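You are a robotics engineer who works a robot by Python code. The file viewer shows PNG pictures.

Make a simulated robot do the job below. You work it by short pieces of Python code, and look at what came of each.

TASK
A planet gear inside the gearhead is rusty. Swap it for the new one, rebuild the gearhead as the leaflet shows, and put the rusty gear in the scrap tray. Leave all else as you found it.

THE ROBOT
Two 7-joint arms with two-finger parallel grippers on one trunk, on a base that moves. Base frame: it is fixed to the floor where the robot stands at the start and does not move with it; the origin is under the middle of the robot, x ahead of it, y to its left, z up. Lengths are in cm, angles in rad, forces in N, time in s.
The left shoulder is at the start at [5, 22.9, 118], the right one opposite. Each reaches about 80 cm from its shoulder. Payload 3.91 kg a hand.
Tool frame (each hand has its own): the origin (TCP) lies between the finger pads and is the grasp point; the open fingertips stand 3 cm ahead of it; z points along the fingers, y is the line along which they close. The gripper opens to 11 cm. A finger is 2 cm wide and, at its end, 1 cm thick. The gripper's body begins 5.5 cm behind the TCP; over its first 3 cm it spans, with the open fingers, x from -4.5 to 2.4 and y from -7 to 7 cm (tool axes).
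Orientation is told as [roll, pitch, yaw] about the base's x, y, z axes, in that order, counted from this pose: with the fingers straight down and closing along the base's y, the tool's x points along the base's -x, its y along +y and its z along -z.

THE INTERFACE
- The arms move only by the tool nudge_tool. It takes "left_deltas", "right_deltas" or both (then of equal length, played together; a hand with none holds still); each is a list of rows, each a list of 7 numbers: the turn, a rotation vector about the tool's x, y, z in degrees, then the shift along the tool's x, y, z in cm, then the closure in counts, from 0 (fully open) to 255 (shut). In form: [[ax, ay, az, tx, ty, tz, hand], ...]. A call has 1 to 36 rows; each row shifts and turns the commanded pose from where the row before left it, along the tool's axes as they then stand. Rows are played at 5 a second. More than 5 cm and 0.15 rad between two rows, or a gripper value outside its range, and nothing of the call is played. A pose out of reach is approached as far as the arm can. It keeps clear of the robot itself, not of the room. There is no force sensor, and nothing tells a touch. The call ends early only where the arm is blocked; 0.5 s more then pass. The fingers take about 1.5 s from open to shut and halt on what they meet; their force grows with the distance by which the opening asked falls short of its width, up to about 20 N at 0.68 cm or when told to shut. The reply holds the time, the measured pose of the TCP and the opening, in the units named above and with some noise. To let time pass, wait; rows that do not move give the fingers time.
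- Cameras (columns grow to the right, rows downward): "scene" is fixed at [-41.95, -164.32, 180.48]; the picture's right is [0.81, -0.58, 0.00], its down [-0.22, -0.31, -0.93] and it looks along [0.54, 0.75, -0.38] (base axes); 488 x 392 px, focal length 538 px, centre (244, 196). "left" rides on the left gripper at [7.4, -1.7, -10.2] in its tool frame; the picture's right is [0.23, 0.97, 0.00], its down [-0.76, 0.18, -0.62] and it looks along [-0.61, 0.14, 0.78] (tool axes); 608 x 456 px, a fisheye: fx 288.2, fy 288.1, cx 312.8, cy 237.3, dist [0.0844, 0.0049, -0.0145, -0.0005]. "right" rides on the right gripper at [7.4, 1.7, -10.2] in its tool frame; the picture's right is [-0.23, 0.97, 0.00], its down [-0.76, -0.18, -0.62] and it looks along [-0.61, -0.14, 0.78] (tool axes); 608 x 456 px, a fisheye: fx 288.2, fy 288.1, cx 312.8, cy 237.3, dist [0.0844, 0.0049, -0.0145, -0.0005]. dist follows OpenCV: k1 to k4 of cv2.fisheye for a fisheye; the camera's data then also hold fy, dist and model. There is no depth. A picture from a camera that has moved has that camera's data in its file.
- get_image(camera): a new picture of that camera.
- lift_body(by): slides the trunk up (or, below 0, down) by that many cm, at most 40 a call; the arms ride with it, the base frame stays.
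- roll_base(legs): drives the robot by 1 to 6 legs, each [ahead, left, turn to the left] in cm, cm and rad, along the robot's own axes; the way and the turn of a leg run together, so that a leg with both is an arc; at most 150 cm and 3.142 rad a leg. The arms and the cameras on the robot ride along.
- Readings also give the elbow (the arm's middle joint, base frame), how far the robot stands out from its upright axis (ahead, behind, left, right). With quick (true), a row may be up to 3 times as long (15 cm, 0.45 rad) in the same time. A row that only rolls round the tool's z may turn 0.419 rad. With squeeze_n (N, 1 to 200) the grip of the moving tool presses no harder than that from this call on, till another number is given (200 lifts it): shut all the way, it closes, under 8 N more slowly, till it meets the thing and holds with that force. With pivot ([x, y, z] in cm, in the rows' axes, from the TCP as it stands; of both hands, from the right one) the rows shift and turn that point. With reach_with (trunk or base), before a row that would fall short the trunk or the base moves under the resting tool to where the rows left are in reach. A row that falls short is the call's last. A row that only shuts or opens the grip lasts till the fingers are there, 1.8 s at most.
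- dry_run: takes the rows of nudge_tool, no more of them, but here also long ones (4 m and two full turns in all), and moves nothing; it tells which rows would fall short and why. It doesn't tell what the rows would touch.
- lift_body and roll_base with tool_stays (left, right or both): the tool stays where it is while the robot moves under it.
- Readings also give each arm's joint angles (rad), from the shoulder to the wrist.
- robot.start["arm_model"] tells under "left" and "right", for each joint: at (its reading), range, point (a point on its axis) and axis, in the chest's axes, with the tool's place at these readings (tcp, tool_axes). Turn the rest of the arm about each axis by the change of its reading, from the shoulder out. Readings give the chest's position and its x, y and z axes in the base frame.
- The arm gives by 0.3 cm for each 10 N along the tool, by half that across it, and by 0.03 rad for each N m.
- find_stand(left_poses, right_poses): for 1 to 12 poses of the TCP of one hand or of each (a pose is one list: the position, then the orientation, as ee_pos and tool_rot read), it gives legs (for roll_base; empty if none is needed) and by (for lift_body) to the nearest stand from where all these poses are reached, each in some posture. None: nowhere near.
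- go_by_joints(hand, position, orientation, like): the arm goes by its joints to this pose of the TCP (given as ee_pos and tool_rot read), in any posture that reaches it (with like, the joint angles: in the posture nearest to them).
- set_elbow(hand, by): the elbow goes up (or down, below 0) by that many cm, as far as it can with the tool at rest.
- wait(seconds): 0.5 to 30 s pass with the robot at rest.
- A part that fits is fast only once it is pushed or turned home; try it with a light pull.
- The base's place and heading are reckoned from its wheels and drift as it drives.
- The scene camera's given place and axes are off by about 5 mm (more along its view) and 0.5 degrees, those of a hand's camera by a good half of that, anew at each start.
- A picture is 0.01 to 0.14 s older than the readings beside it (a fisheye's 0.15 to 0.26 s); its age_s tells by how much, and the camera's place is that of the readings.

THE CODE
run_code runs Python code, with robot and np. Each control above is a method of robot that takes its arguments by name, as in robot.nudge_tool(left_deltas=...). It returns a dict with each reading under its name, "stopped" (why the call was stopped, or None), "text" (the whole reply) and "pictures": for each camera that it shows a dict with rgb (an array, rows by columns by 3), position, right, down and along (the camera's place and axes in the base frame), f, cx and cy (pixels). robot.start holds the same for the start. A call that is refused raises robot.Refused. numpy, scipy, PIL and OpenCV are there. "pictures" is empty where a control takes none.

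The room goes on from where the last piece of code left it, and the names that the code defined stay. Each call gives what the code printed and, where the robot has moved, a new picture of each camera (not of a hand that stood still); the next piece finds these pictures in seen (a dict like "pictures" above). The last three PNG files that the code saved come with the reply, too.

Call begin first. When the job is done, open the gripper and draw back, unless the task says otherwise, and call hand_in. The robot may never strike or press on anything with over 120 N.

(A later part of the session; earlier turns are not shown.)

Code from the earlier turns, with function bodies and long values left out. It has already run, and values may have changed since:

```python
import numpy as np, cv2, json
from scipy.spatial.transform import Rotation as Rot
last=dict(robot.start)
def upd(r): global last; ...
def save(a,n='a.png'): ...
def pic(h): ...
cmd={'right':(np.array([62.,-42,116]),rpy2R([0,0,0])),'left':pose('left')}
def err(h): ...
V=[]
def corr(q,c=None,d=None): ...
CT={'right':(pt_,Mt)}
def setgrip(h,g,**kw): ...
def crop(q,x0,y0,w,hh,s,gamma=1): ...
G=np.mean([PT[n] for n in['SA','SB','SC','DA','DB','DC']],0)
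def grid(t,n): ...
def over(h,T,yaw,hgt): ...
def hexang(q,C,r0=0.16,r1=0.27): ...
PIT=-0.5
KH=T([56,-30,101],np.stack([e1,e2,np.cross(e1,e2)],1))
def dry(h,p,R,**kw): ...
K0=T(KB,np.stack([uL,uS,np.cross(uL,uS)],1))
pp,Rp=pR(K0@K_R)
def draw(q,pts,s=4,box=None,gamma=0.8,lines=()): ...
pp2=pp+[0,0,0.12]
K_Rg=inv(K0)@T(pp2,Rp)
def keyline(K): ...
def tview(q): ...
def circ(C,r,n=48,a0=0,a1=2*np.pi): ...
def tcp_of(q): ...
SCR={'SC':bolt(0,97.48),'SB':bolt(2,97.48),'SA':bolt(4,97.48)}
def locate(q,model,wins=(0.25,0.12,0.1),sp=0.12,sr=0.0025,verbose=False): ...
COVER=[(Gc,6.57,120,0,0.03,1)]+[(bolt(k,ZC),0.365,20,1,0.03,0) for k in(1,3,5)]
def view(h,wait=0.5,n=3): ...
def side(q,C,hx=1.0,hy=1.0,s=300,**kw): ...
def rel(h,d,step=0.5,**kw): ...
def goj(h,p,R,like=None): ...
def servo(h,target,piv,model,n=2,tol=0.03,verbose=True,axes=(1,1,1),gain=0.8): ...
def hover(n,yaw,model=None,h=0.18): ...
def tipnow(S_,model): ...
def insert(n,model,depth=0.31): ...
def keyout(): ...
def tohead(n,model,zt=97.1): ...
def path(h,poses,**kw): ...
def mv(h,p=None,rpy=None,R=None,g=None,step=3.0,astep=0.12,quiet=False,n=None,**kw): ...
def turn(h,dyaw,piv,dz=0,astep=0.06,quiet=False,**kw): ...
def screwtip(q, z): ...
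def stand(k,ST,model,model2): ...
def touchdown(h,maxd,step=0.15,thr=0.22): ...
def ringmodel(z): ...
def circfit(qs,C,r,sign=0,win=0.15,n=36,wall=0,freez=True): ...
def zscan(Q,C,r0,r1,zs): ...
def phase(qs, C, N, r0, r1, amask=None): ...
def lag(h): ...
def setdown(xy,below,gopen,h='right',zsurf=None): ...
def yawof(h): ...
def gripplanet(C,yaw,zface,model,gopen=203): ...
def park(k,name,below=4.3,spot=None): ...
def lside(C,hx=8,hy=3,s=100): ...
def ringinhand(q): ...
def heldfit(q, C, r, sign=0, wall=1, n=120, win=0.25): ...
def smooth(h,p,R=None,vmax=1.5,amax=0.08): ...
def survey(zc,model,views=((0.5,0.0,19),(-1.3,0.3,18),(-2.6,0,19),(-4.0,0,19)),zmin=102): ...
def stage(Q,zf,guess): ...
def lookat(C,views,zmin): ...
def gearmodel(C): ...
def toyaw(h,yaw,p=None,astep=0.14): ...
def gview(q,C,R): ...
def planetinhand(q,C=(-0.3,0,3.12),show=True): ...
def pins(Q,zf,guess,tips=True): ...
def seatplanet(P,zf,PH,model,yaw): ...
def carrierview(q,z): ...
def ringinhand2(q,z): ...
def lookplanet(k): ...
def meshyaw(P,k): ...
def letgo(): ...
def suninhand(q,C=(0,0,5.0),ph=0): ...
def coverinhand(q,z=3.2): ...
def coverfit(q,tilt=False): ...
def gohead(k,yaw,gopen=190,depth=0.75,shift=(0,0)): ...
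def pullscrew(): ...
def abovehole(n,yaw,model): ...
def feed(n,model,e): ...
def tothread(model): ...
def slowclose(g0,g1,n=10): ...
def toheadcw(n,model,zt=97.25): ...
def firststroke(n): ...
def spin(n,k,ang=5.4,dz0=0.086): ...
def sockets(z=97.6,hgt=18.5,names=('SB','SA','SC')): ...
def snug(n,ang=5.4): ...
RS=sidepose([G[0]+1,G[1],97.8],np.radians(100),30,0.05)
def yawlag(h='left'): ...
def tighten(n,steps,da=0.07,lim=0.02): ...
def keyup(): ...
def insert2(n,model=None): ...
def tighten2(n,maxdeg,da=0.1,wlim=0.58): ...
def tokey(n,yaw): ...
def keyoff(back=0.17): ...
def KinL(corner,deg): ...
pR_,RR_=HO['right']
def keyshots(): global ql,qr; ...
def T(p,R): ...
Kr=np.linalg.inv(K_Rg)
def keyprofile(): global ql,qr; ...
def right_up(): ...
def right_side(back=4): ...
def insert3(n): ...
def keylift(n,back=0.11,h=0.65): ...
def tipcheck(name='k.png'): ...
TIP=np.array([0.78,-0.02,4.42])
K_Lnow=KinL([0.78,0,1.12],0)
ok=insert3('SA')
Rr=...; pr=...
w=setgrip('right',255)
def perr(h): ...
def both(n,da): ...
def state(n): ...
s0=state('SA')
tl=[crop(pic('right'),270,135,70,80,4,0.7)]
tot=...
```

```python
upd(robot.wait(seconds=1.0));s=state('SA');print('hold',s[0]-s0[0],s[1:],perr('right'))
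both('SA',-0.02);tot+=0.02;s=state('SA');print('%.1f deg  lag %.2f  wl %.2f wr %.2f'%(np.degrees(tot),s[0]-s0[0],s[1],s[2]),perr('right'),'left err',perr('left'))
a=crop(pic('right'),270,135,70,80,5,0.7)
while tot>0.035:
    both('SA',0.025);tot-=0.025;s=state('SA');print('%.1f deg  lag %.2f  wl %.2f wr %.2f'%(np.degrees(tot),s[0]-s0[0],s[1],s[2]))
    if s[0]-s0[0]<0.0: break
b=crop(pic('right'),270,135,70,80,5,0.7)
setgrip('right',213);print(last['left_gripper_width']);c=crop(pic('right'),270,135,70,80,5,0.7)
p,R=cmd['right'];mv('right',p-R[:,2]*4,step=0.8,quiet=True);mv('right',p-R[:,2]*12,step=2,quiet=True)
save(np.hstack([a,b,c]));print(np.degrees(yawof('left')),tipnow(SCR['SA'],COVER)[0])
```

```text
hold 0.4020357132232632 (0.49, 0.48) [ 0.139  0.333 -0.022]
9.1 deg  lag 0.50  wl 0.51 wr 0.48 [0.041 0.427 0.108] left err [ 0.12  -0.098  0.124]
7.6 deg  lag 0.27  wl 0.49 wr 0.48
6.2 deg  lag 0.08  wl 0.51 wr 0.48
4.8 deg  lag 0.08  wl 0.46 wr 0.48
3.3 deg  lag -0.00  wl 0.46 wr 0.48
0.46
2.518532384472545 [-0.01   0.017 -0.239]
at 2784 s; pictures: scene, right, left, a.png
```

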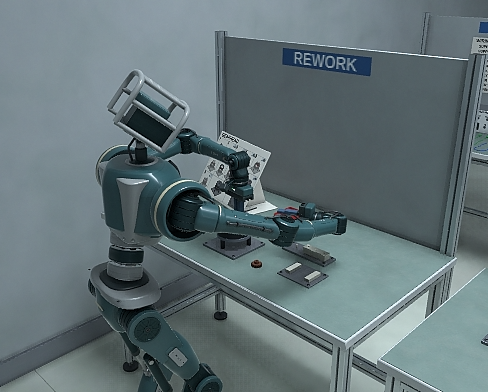

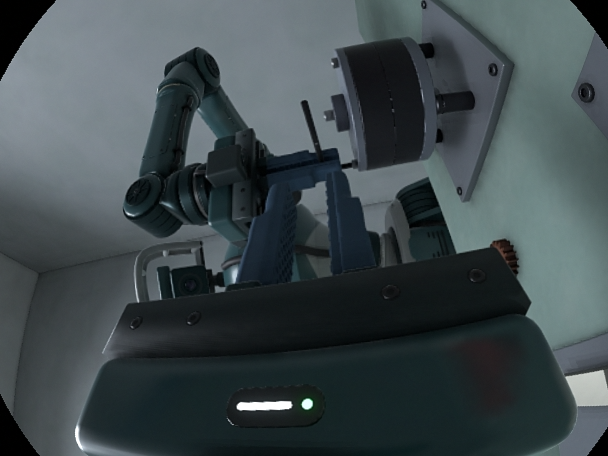

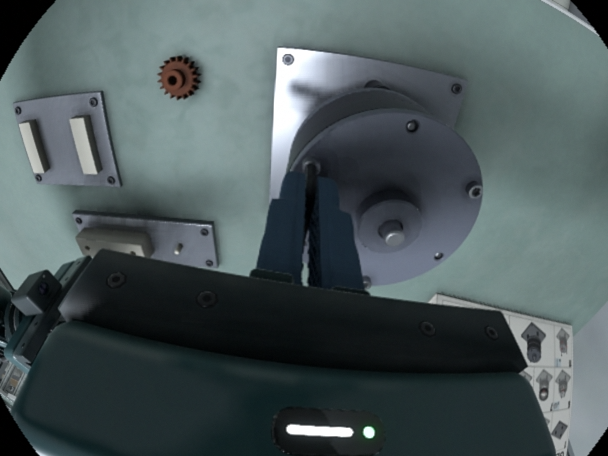

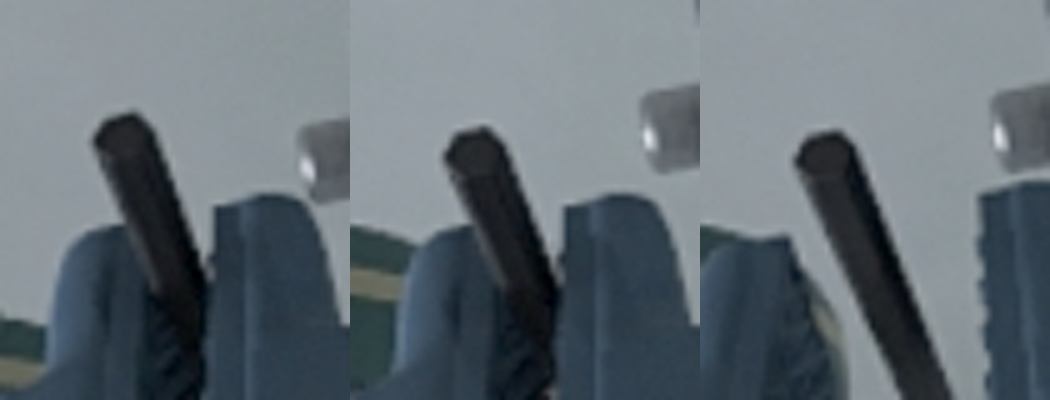

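```python
if keylift('SA',back=0.05):
    rel('left',[0,0,3.0],step=0.7,quiet=True);tipcheck()
    save(side(view('right'),SCR['SA']+[2,0,3.8],7.5,3.6,100,stretch=False,gamma=0.6,lines=[keyline(T(*tcp_of(view('left',0)))@K_Lnow)])[0],'b.png')
print(K0,pp2,Rp,PIT)
print(K0@K_Rg)
```

```text
before lift [-0.007  0.023 -0.255] 0.45 yaw 5.4
lag 0.08354649908430645
lag 0.01854650744522246
[[ -0.166   0.986   0.     67.906]
 [  0.986   0.166   0.    -48.975]
 [  0.      0.     -1.     87.05 ]
 [  0.      0.      0.      1.   ]] [ 66.708 -41.869  89.013] [[-0.146  0.986  0.08 ]
 [ 0.865  0.166 -0.473]
 [-0.479  0.    -0.878]] -0.5
[[ -0.146   0.986   0.08   66.708]
 [  0.865   0.166  -0.473 -41.869]
 [ -0.479   0.     -0.878  89.013]
 [  0.      0.      0.      1.   ]]
at 2790 s; pictures: scene, left, k.png, b.png
```

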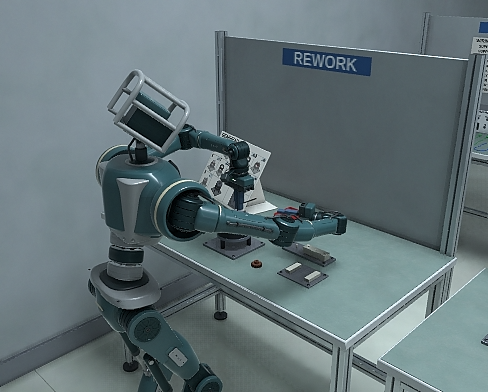

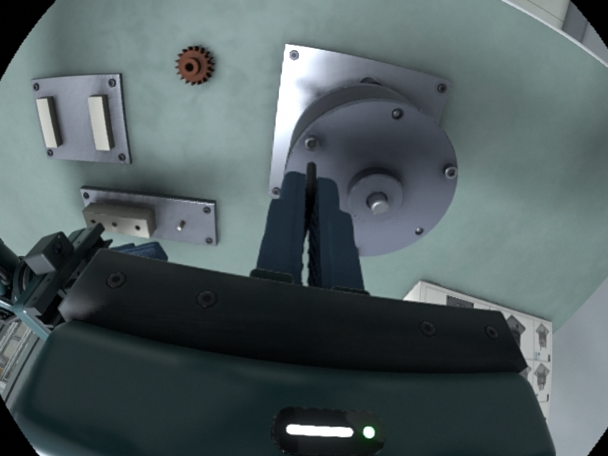

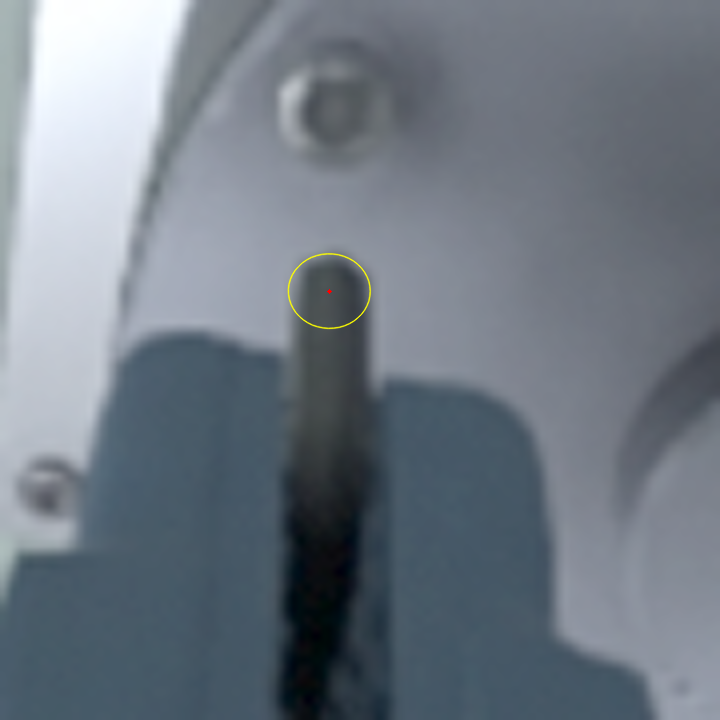

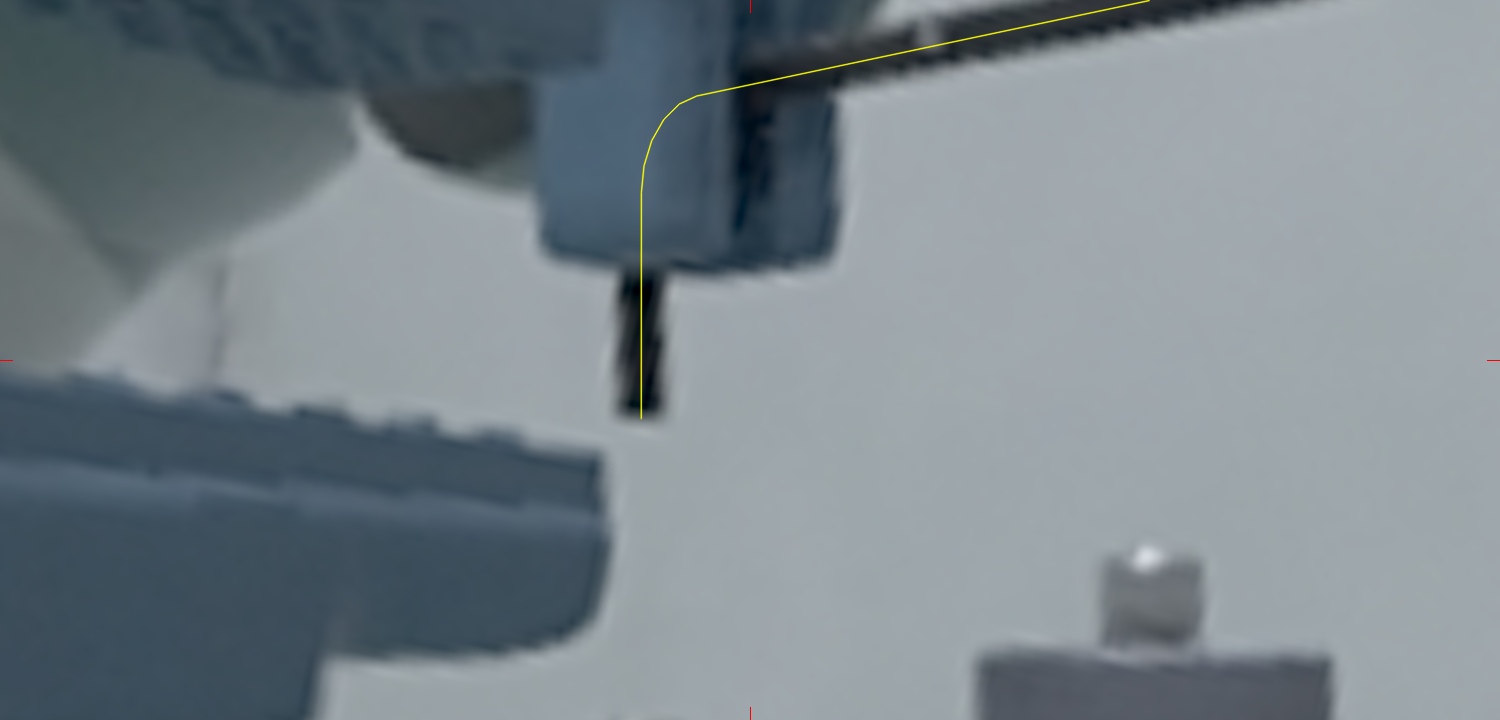

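```python
rel('left',[0,0,5],step=1.5,quiet=True)
mv('left',[60,-3,111],step=2.5,quiet=True);toyaw('left',1.5,[58,18,110])
mv('right',RS[0]+[3,-4,1],R=RS[1],step=2,astep=0.08,quiet=True)
ims=[]
for d in([3,-2,0],[-4,0,0]):
    mv('right',RS[0]+d,step=2,quiet=True);ims.append(side(view('right',n=5),np.array([G[0],G[1],94.5]),8,5.5,60,stretch=False,gamma=0.6)[0])
save(np.hstack(ims),'b.png')
right_up();setgrip('right',208)
SO,im=sockets();save(im,'c.png')
Q=[v[0] for v in SO.values()]
for n in SCR:
    x,m=circfit(Q,np.array([*SO[n][1][:2],97.58]),0.45,0,0.08,32);print(n,x,m)
```

```text
SB [ 61.173 -14.753 105.375] [58.738 -7.344 97.6    0.432] [50.  58.7 20.9 24.  26.2 27.7 29.1 30.1] [ 0.3  0.1  0.8  2.5  4.9  7.4  9.4 10.3]
SA [ 55.995 -23.863 105.375] [ 60.284 -17.33   97.6     0.435] [41.  45.4 49.8  2.   6.9  7.3  7.2  6.9] [ 0.1  0.3  0.5  0.9  3.1  7.1 12.2 17.2]
SC [ 63.866 -17.508 105.375] [ 68.158 -11.     97.6     0.436] [35.4 39.2 45.7 57.4 59.7 59.5 58.7 57.8] [ 0.2  0.5  0.5  1.1  3.   5.7  9.  11.8]
SC [ 68.162 -10.989  97.593   0.437] 0.010439635961425164
SB [58.735 -7.35  97.561  0.434] 0.007492380032339541
SA [ 60.285 -17.335  97.487   0.439] 0.009078907755837862
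at 2815 s; pictures: scene, right, left, b.png, c.png
```

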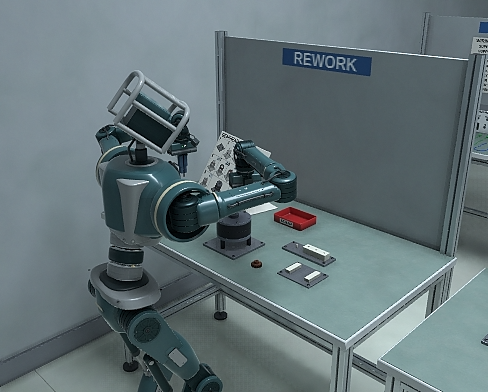

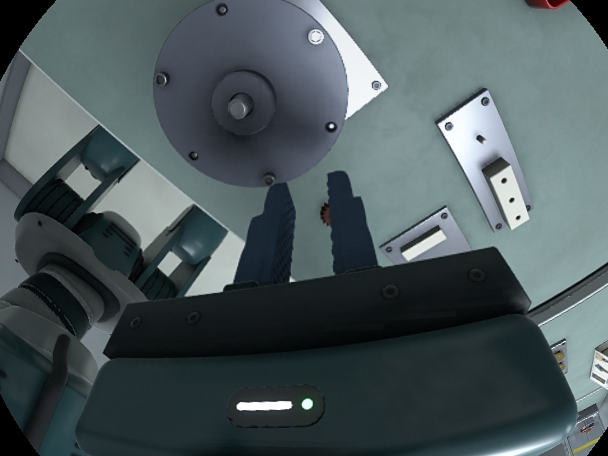

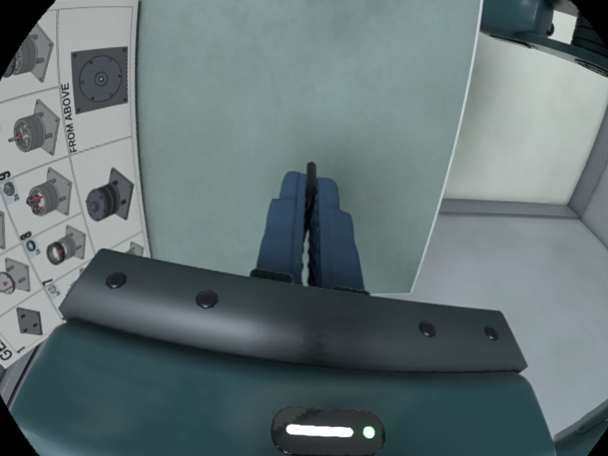

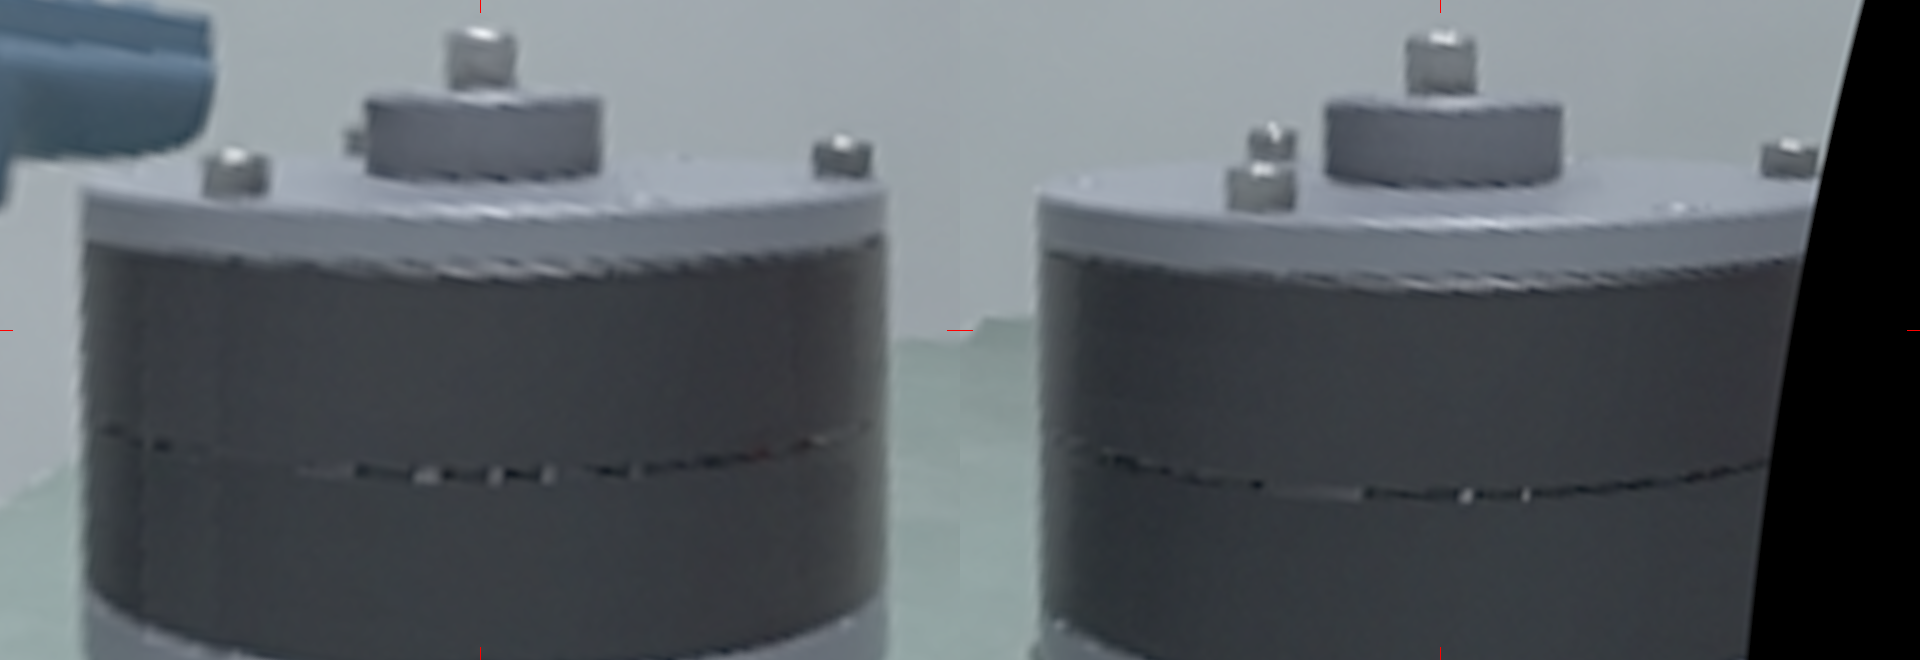

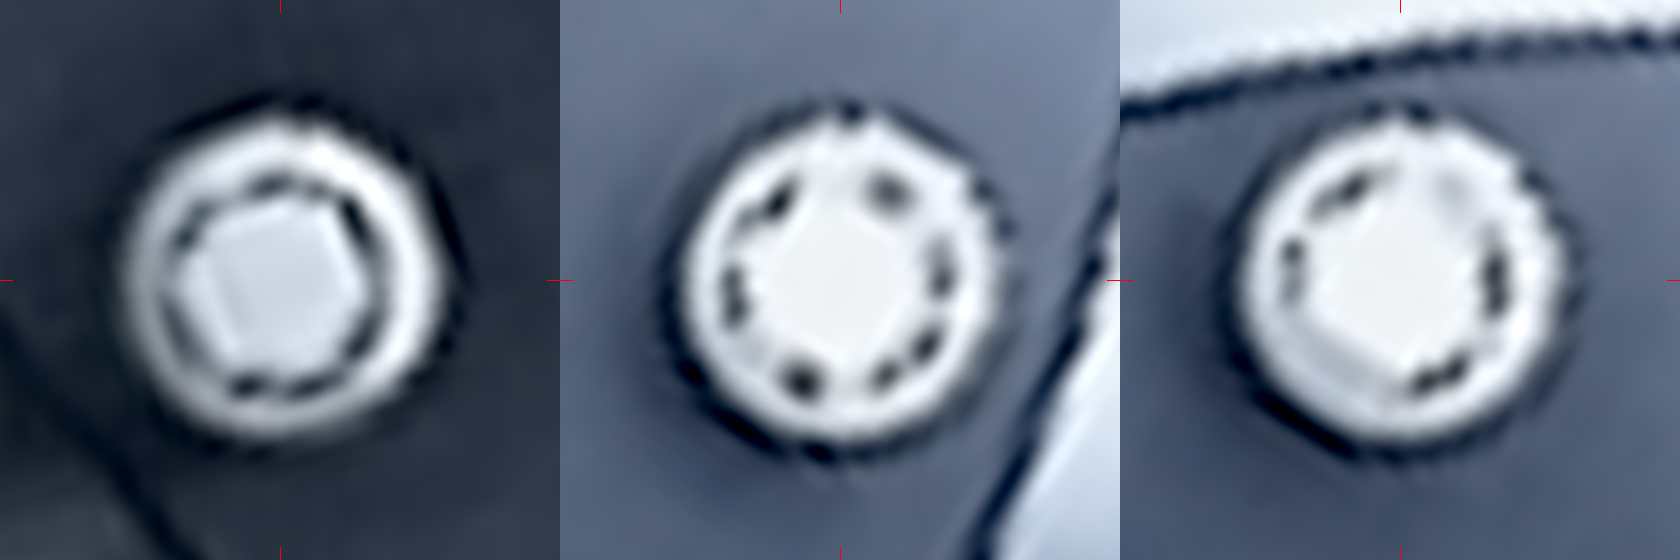

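```python
idx=[i for i,v in enumerate(V) if v['h']=='right' and abs(v['pose'][1][2,2])<0.3]
print([(i,V[i]['pose'][0].round(0).tolist()) for i in idx[:6]],idx[-3:])
ims=[side(corr(V[i]),np.array([G[0],G[1],94.0]),8,5.5,60,stretch=False,gamma=0.6)[0] for i in(idx[0],idx[-2])]
ims2=[side(corr(V[i]),np.array([G[0],G[1],94.0]),8,5.5,60,stretch=False,gamma=0.6)[0] for i in(idx[20],idx[-1])]
save(np.vstack([np.hstack(ims),np.hstack(ims2)]))
def sockavg(names=('SC','SA','SB')):
    out={}
    for n in names:
        Tn=np.array([*SCR[n][:2],97.58]);A=[]
        for j,yaw in enumerate((-2.0,-1.75,-1.5,-1.25,-1.0)):
            p,R=over('right',Tn,yaw,17.0+0.3*j);toyaw('right',yaw,p);q=locate(view('right',n=3),COVER)
            x,m=circfit([q],Tn,0.45,0,0.1,32,freez=False);a,s=hexang(q,x[:3]);z=(s[4:]*np.exp(1j*np.radians(6*a[4:]))).sum();A.append(z/abs(z))
        A=np.array(A);out[n]=np.degrees(np.angle(A.sum()))/6%60;print(n,round(out[n],1),(np.degrees(np.angle(A))/6%60).round(1))
    return out
SA0=sockavg();print(last.get('time'))
```

```text
[(44, [62.0, -34.0, 101.0]), (46, [62.0, -34.0, 101.0]), (49, [52.0, -35.0, 102.0]), (52, [56.0, -25.0, 100.0]), (54, [56.0, -25.0, 100.0]), (56, [56.0, -25.0, 100.0])] [751, 753, 754]
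SC 56.5 [58.7 54.  57.1 55.8 56.9]
SA 11.1 [ 8.5 13.2 11.8  9.8 12.1]
SB 29.9 [48.5 29.5 22.4 27.9 30.1]
2836.6
at 2837 s; pictures: scene, right, a.png
```

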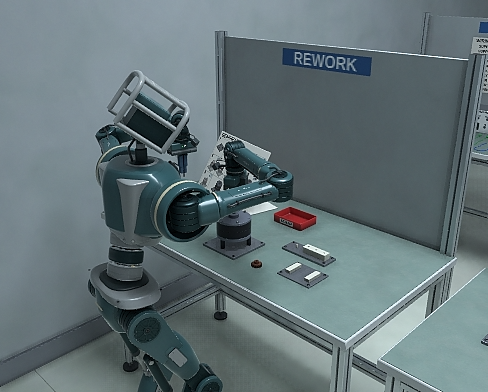

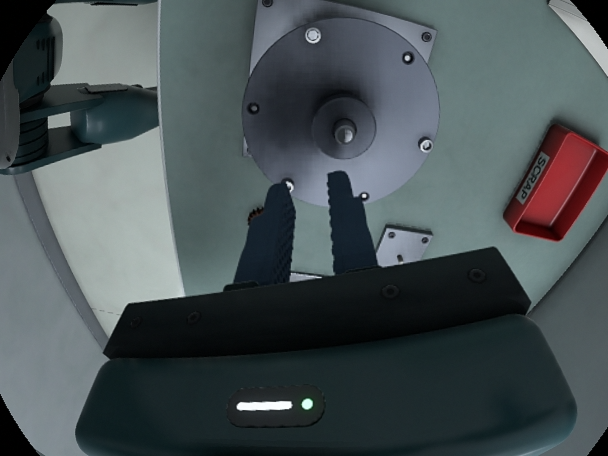

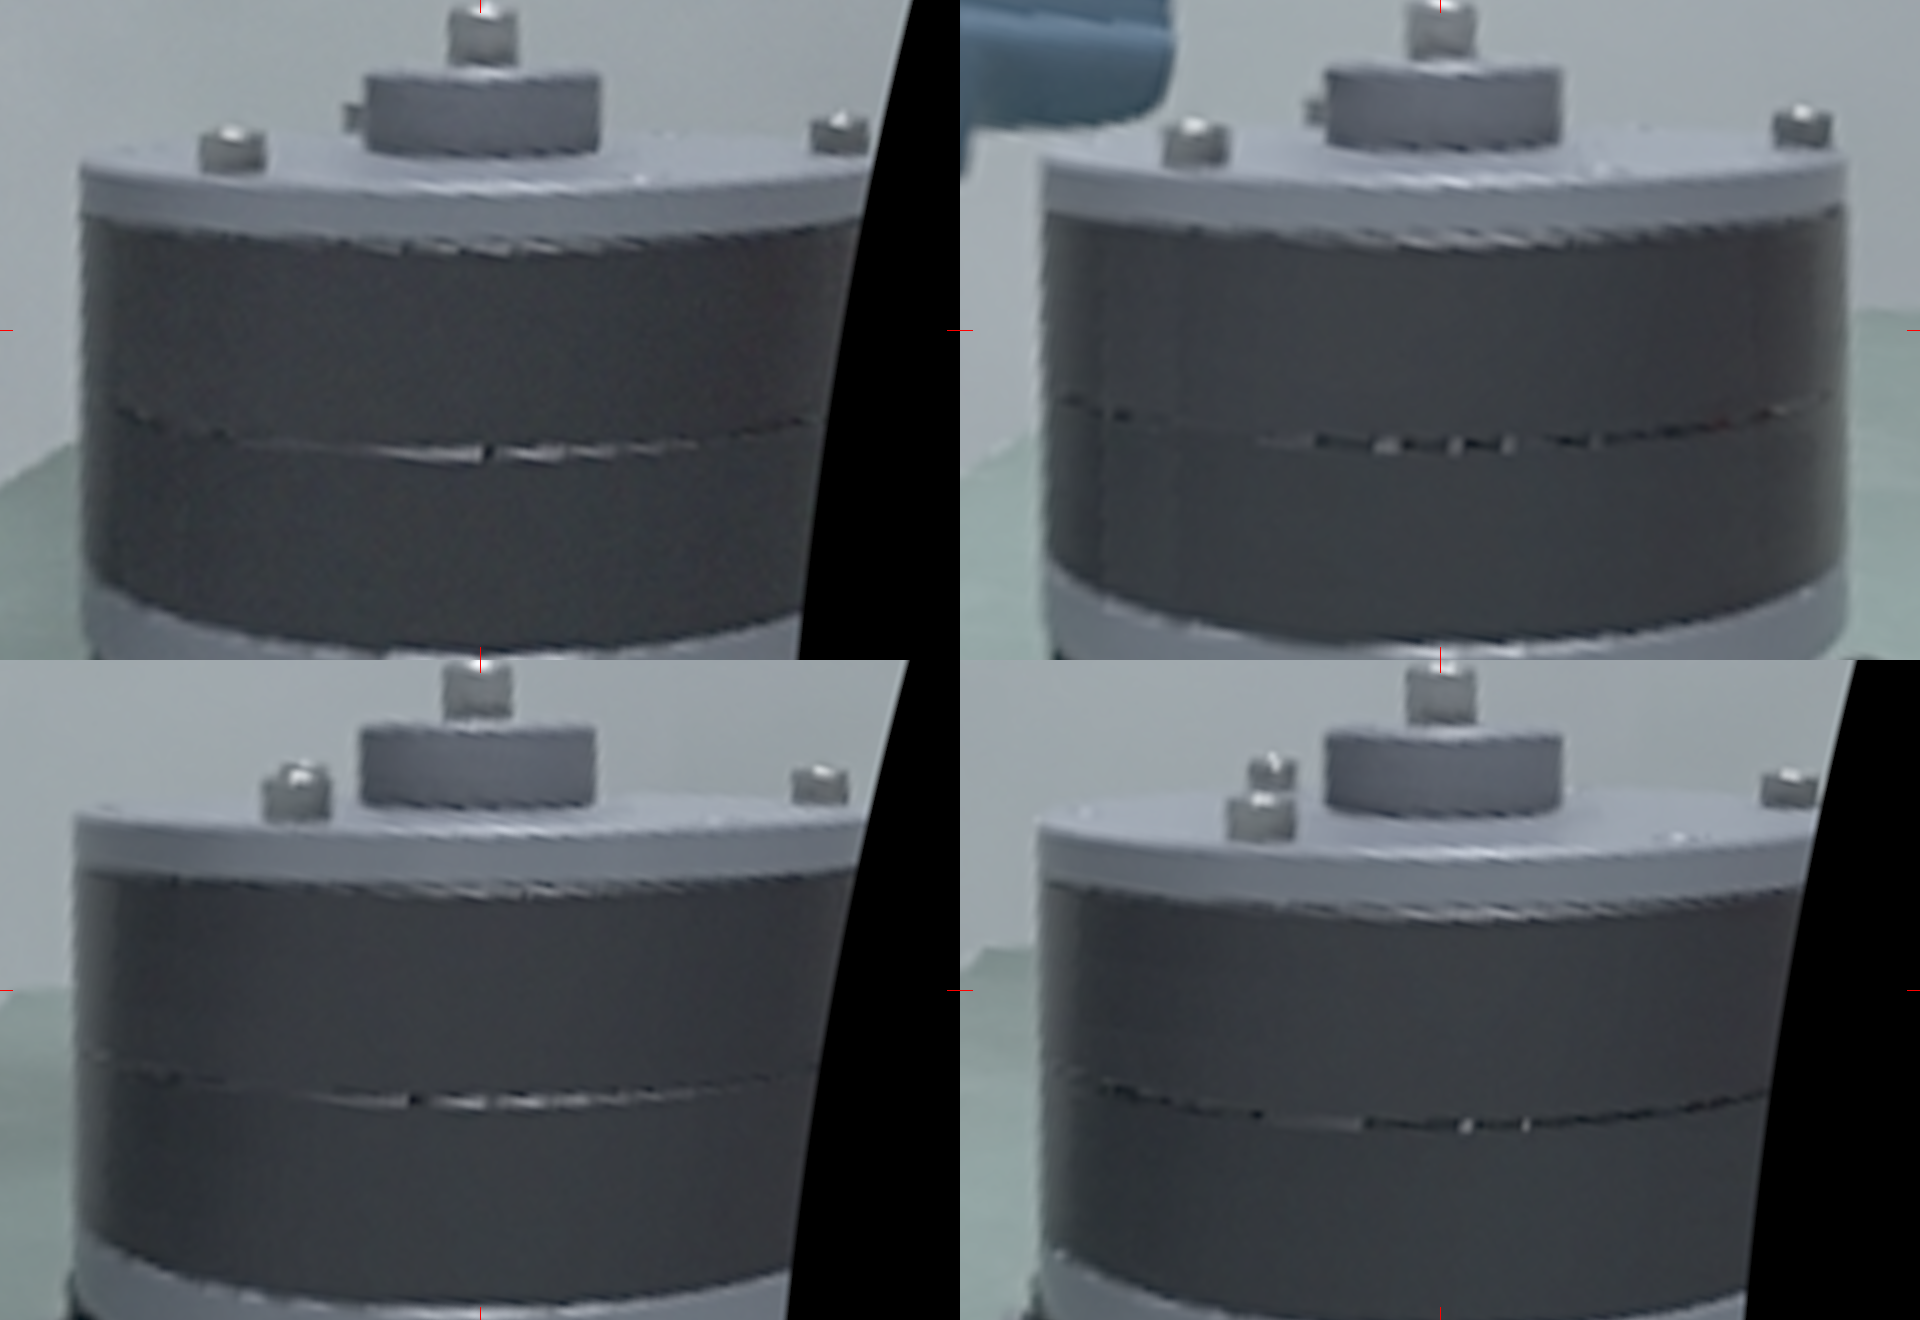

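```python
toyaw('right',-1.5,[62,-42,110]);setgrip('right',200)
mv('right',RS[0]+[0,-8,6],R=RS[1],step=2,astep=0.1,quiet=True)
mv('right',pR_-RR_[:,2]*9,R=RR_,step=2,astep=0.08,quiet=True)
Tl=KH@np.linalg.inv(K_Lnow)
mv('left',[58,-5,111],step=2.5,quiet=True)
toyaw('left',-0.3,[57,-28,109])
mv('left',Tl[:3,3]+[0,0,3],R=Tl[:3,:3],step=1.5,astep=0.08,quiet=True);mv('left',Tl[:3,3],step=1)
mv('right',pR_-RR_[:,2]*3,step=1.5)
keyshots()
print(np.degrees(Rot.from_matrix(RR_.T@Rp).magnitude()))
```

```text
left [57.04, -30.31, 102.14] [0.002, -0.004, -0.295] w 0.45 err [ 0.291 -0.076  0.024] [ 0.001 -0.004  0.005]
right [62.84, -36.83, 101.06] [-1.574, 0.001, -2.944] w 2.35 err [-0.058  0.111  0.061] [ 0.003 -0.    -0.002]
key in right tool (point at 6.14): [ 0.045 -0.018  5.226]
136.47533520658587
at 2855 s; pictures: scene, right, left, a.png
```

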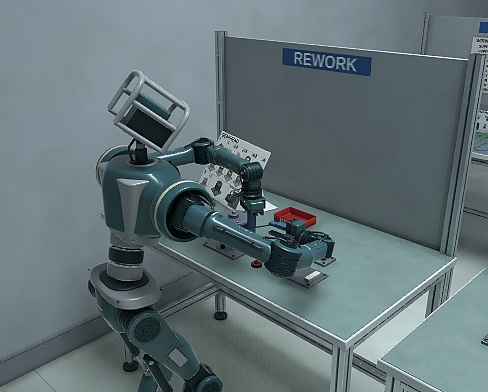

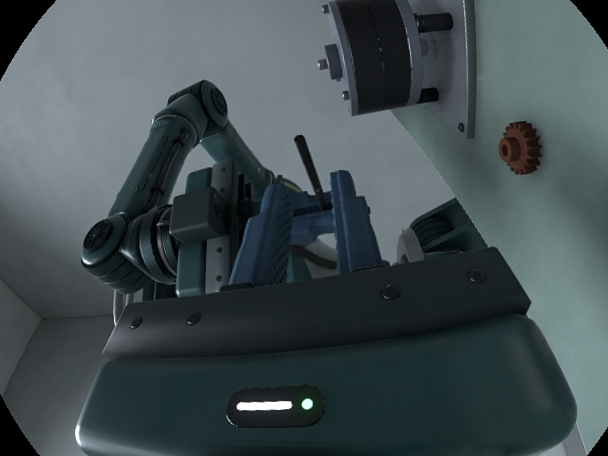

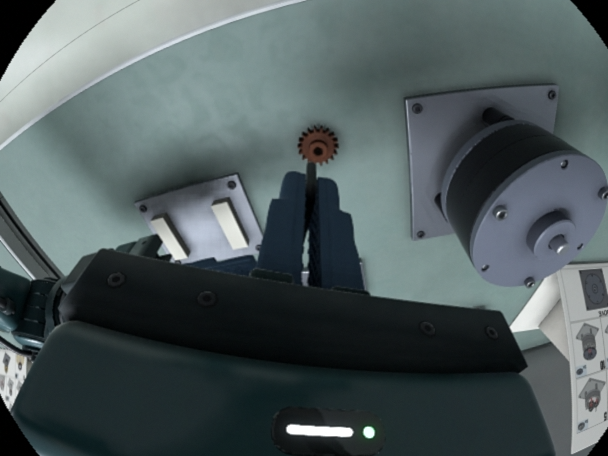

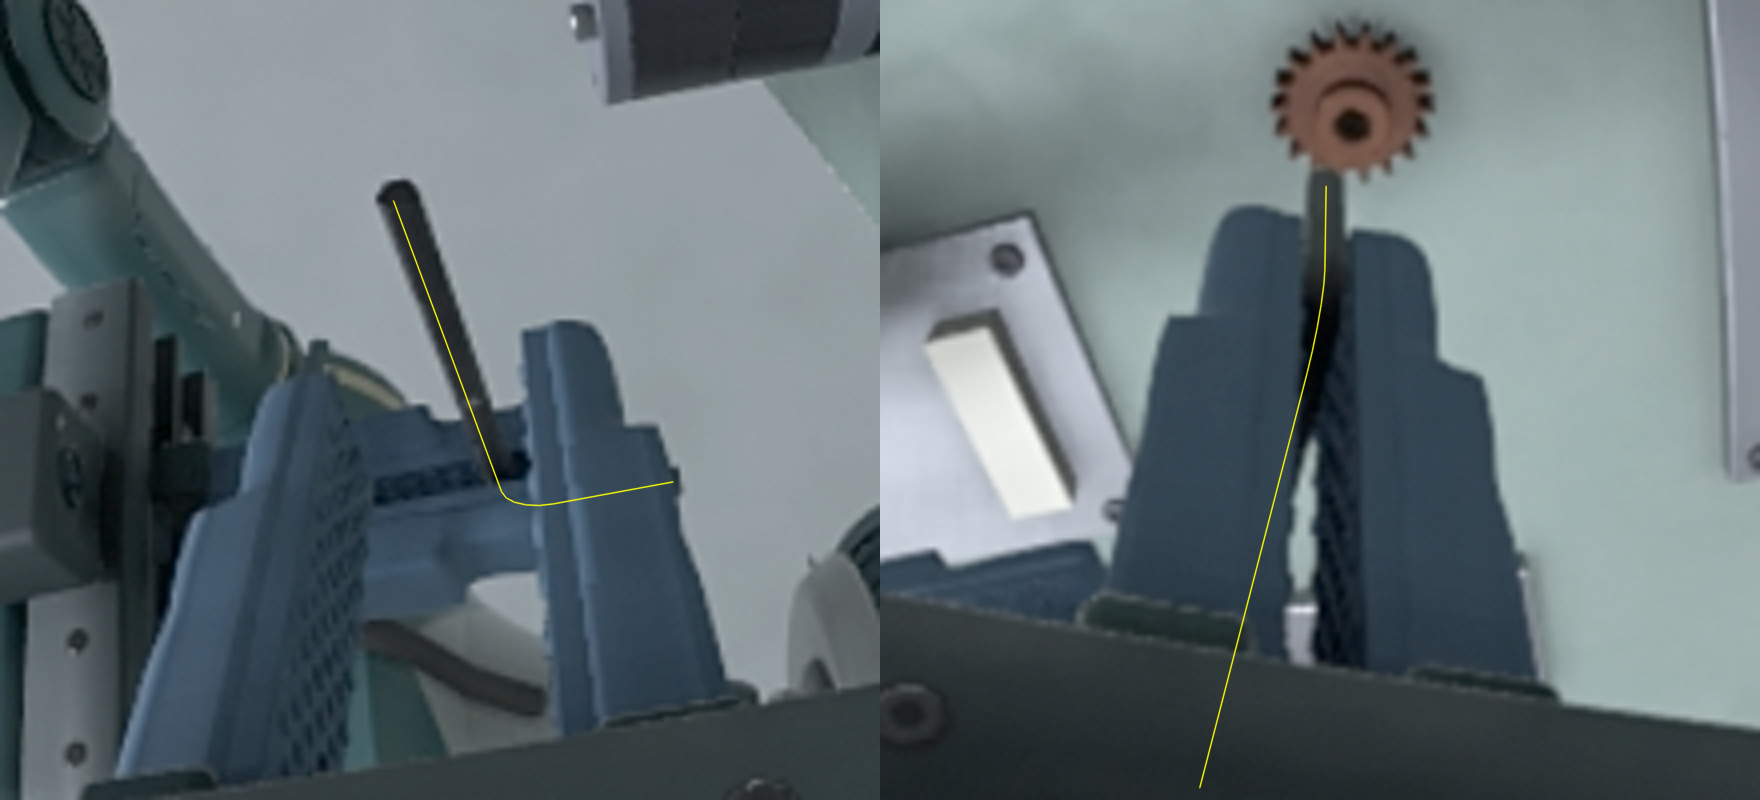

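```python
mv('right',pR_+[0,0,-0.08]+RR_[:,2]*0.1,step=0.7,quiet=True)
print(slowclose(200,236,5))
w=setgrip('right',255);print('right w',w,'left w',last['left_gripper_width']);assert 0.35<w<0.7
print(setgrip('left',200),last['right_gripper_width'])
rel('left',[0,0,5],step=1,quiet=True)
ql=view('left');qr=view('right',0);Kn=T(*tcp_of(qr))@Kr;L=[keyline(Kn)]
save(np.hstack([draw(qr,[],4,(200,90,220,200),0.7,lines=L),draw(ql,[],4,(200,90,220,200),0.7,lines=L)]))
rel('left',[0,0,4],step=2,quiet=True);mv('left',[56,-5,112],step=2.5,quiet=True);toyaw('left',0,[56,20,110])
dry('right',pp2+[0,0,13],Rp)
```

```text
0.9
right w 0.49 left w 0.45
2.37 0.49
every row is in reach
at 2869 s; pictures: scene, right, left, a.png
```

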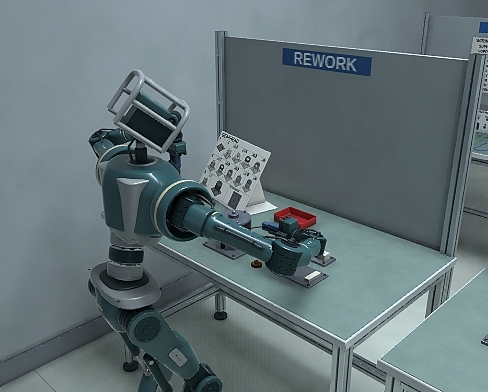

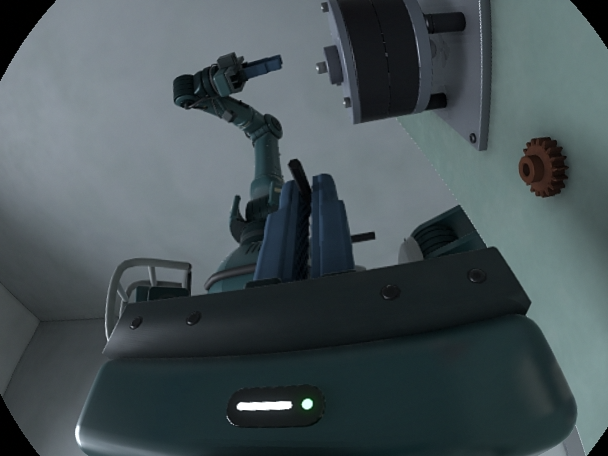

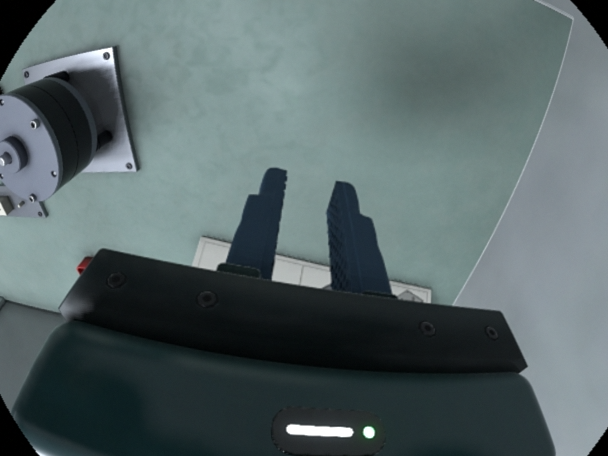

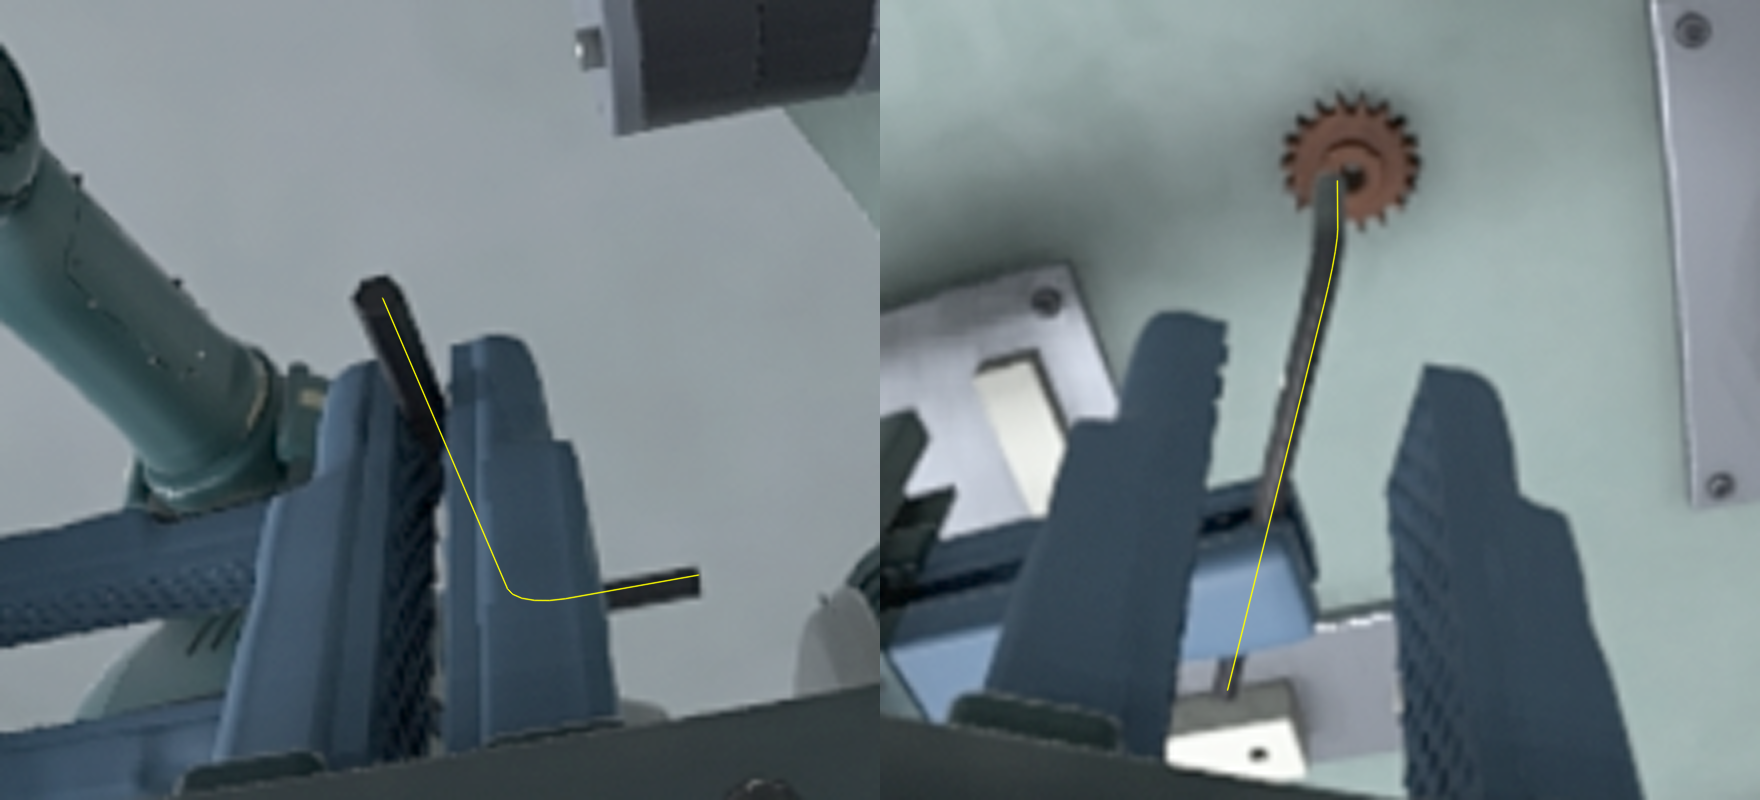

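```python
smooth('right',[64,-38,105],None,vmax=1.5)
smooth('right',pp2+[0,0,13],Rp,vmax=1.5,amax=0.08)
smooth('right',pp2+[0,0,2.0],Rp,vmax=1.5)
qr=view('right');print(last['right_gripper_width'],err('right'))
i0=[i for i,v in enumerate(V[:45]) if v['h']=='right' and np.linalg.norm(v['pose'][0][:2]-pp2[:2])<2.5 and Rot.from_matrix(v['pose'][1].T@Rp).magnitude()<0.1];print([(i,V[i]['pose'][0],V[i]['w']) for i in i0])
Kn=T(*tcp_of(qr))@Kr
save(np.hstack([draw(qr,[],4,(200,90,220,200),0.7,lines=[keyline(K0),keyline(Kn)])]+[draw(corr(V[i]),[],4,(200,90,220,200),0.7,lines=[keyline(K0)]) for i in i0[:1]]))
```

```text
0.49 (array([0.098, 0.005, 0.058]), array([-0.001, -0.   , -0.002]))
[(22, array([ 68.63, -43.41,  94.72]), 11.0), (40, array([ 66.71, -41.76,  90.93]), 1.68), (41, array([ 66.71, -41.98,  89.02]), 0.48), (42, array([ 66.76, -41.87,  97.02]), 0.48)]
at 2885 s; pictures: scene, right, a.png
```

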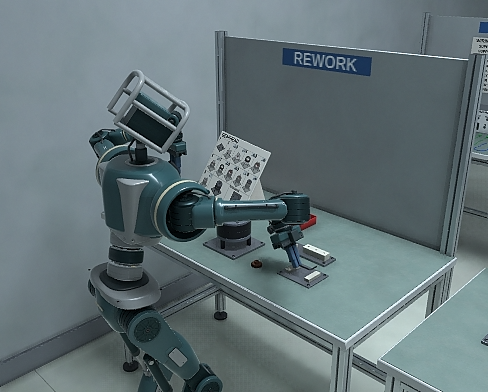

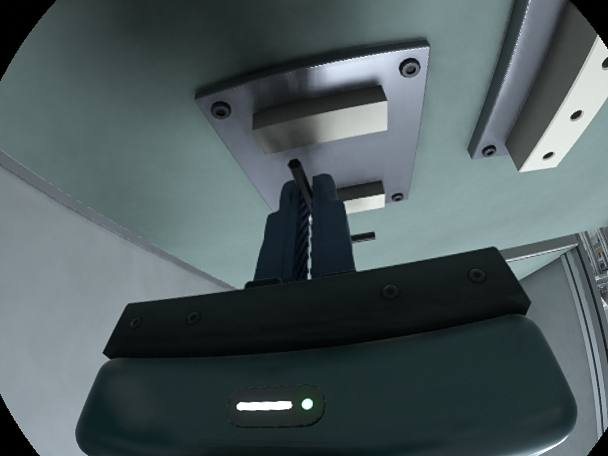

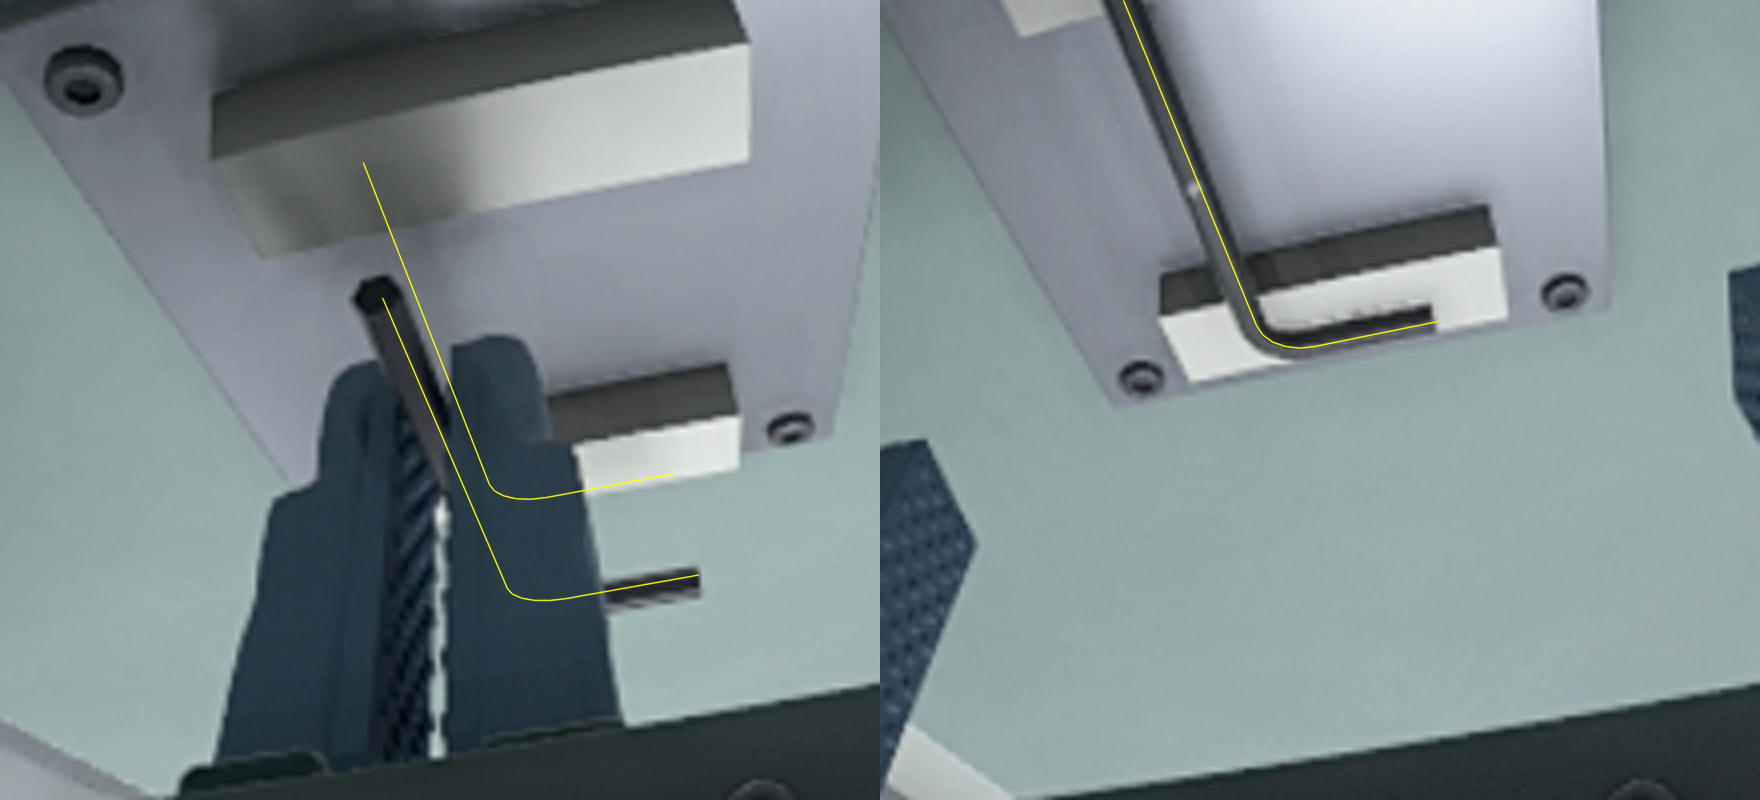

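```python
mv('right',pp2+[0,0,0.4],step=0.4,quiet=True);upd(robot.wait(seconds=0.5));l0=lag('right');L=[]
for i in range(7):
    rel('right',[0,0,-0.1],step=0.05,quiet=True);upd(robot.wait(seconds=0.5));L.append(round(float(lag('right')-l0),2))
    if L[-1]>0.15 and i>1: break
print(l0,L,cmd['right'][0]-pp2)
rel('right',[0,0,max(L[-1]-0.06,0)],quiet=True);qa=view('right')
setgrip('right',215);qb=view('right')
rel('right',[0,0,2],step=0.4,quiet=True);setgrip('right',150);rel('right',[0,0,5],step=1,quiet=True);qc=view('right')
save(np.hstack([draw(x,[],3,(200,60,220,220),0.7,lines=[keyline(K0)]) for x in(qa,qb,qc)]))
```

```text
0.03433741864604656 [0.11, 0.06, 0.12, -0.07, -0.06, 0.01, 0.1] [ 0.004  0.005 -0.315]
at 2901 s; pictures: scene, right, a.png
```

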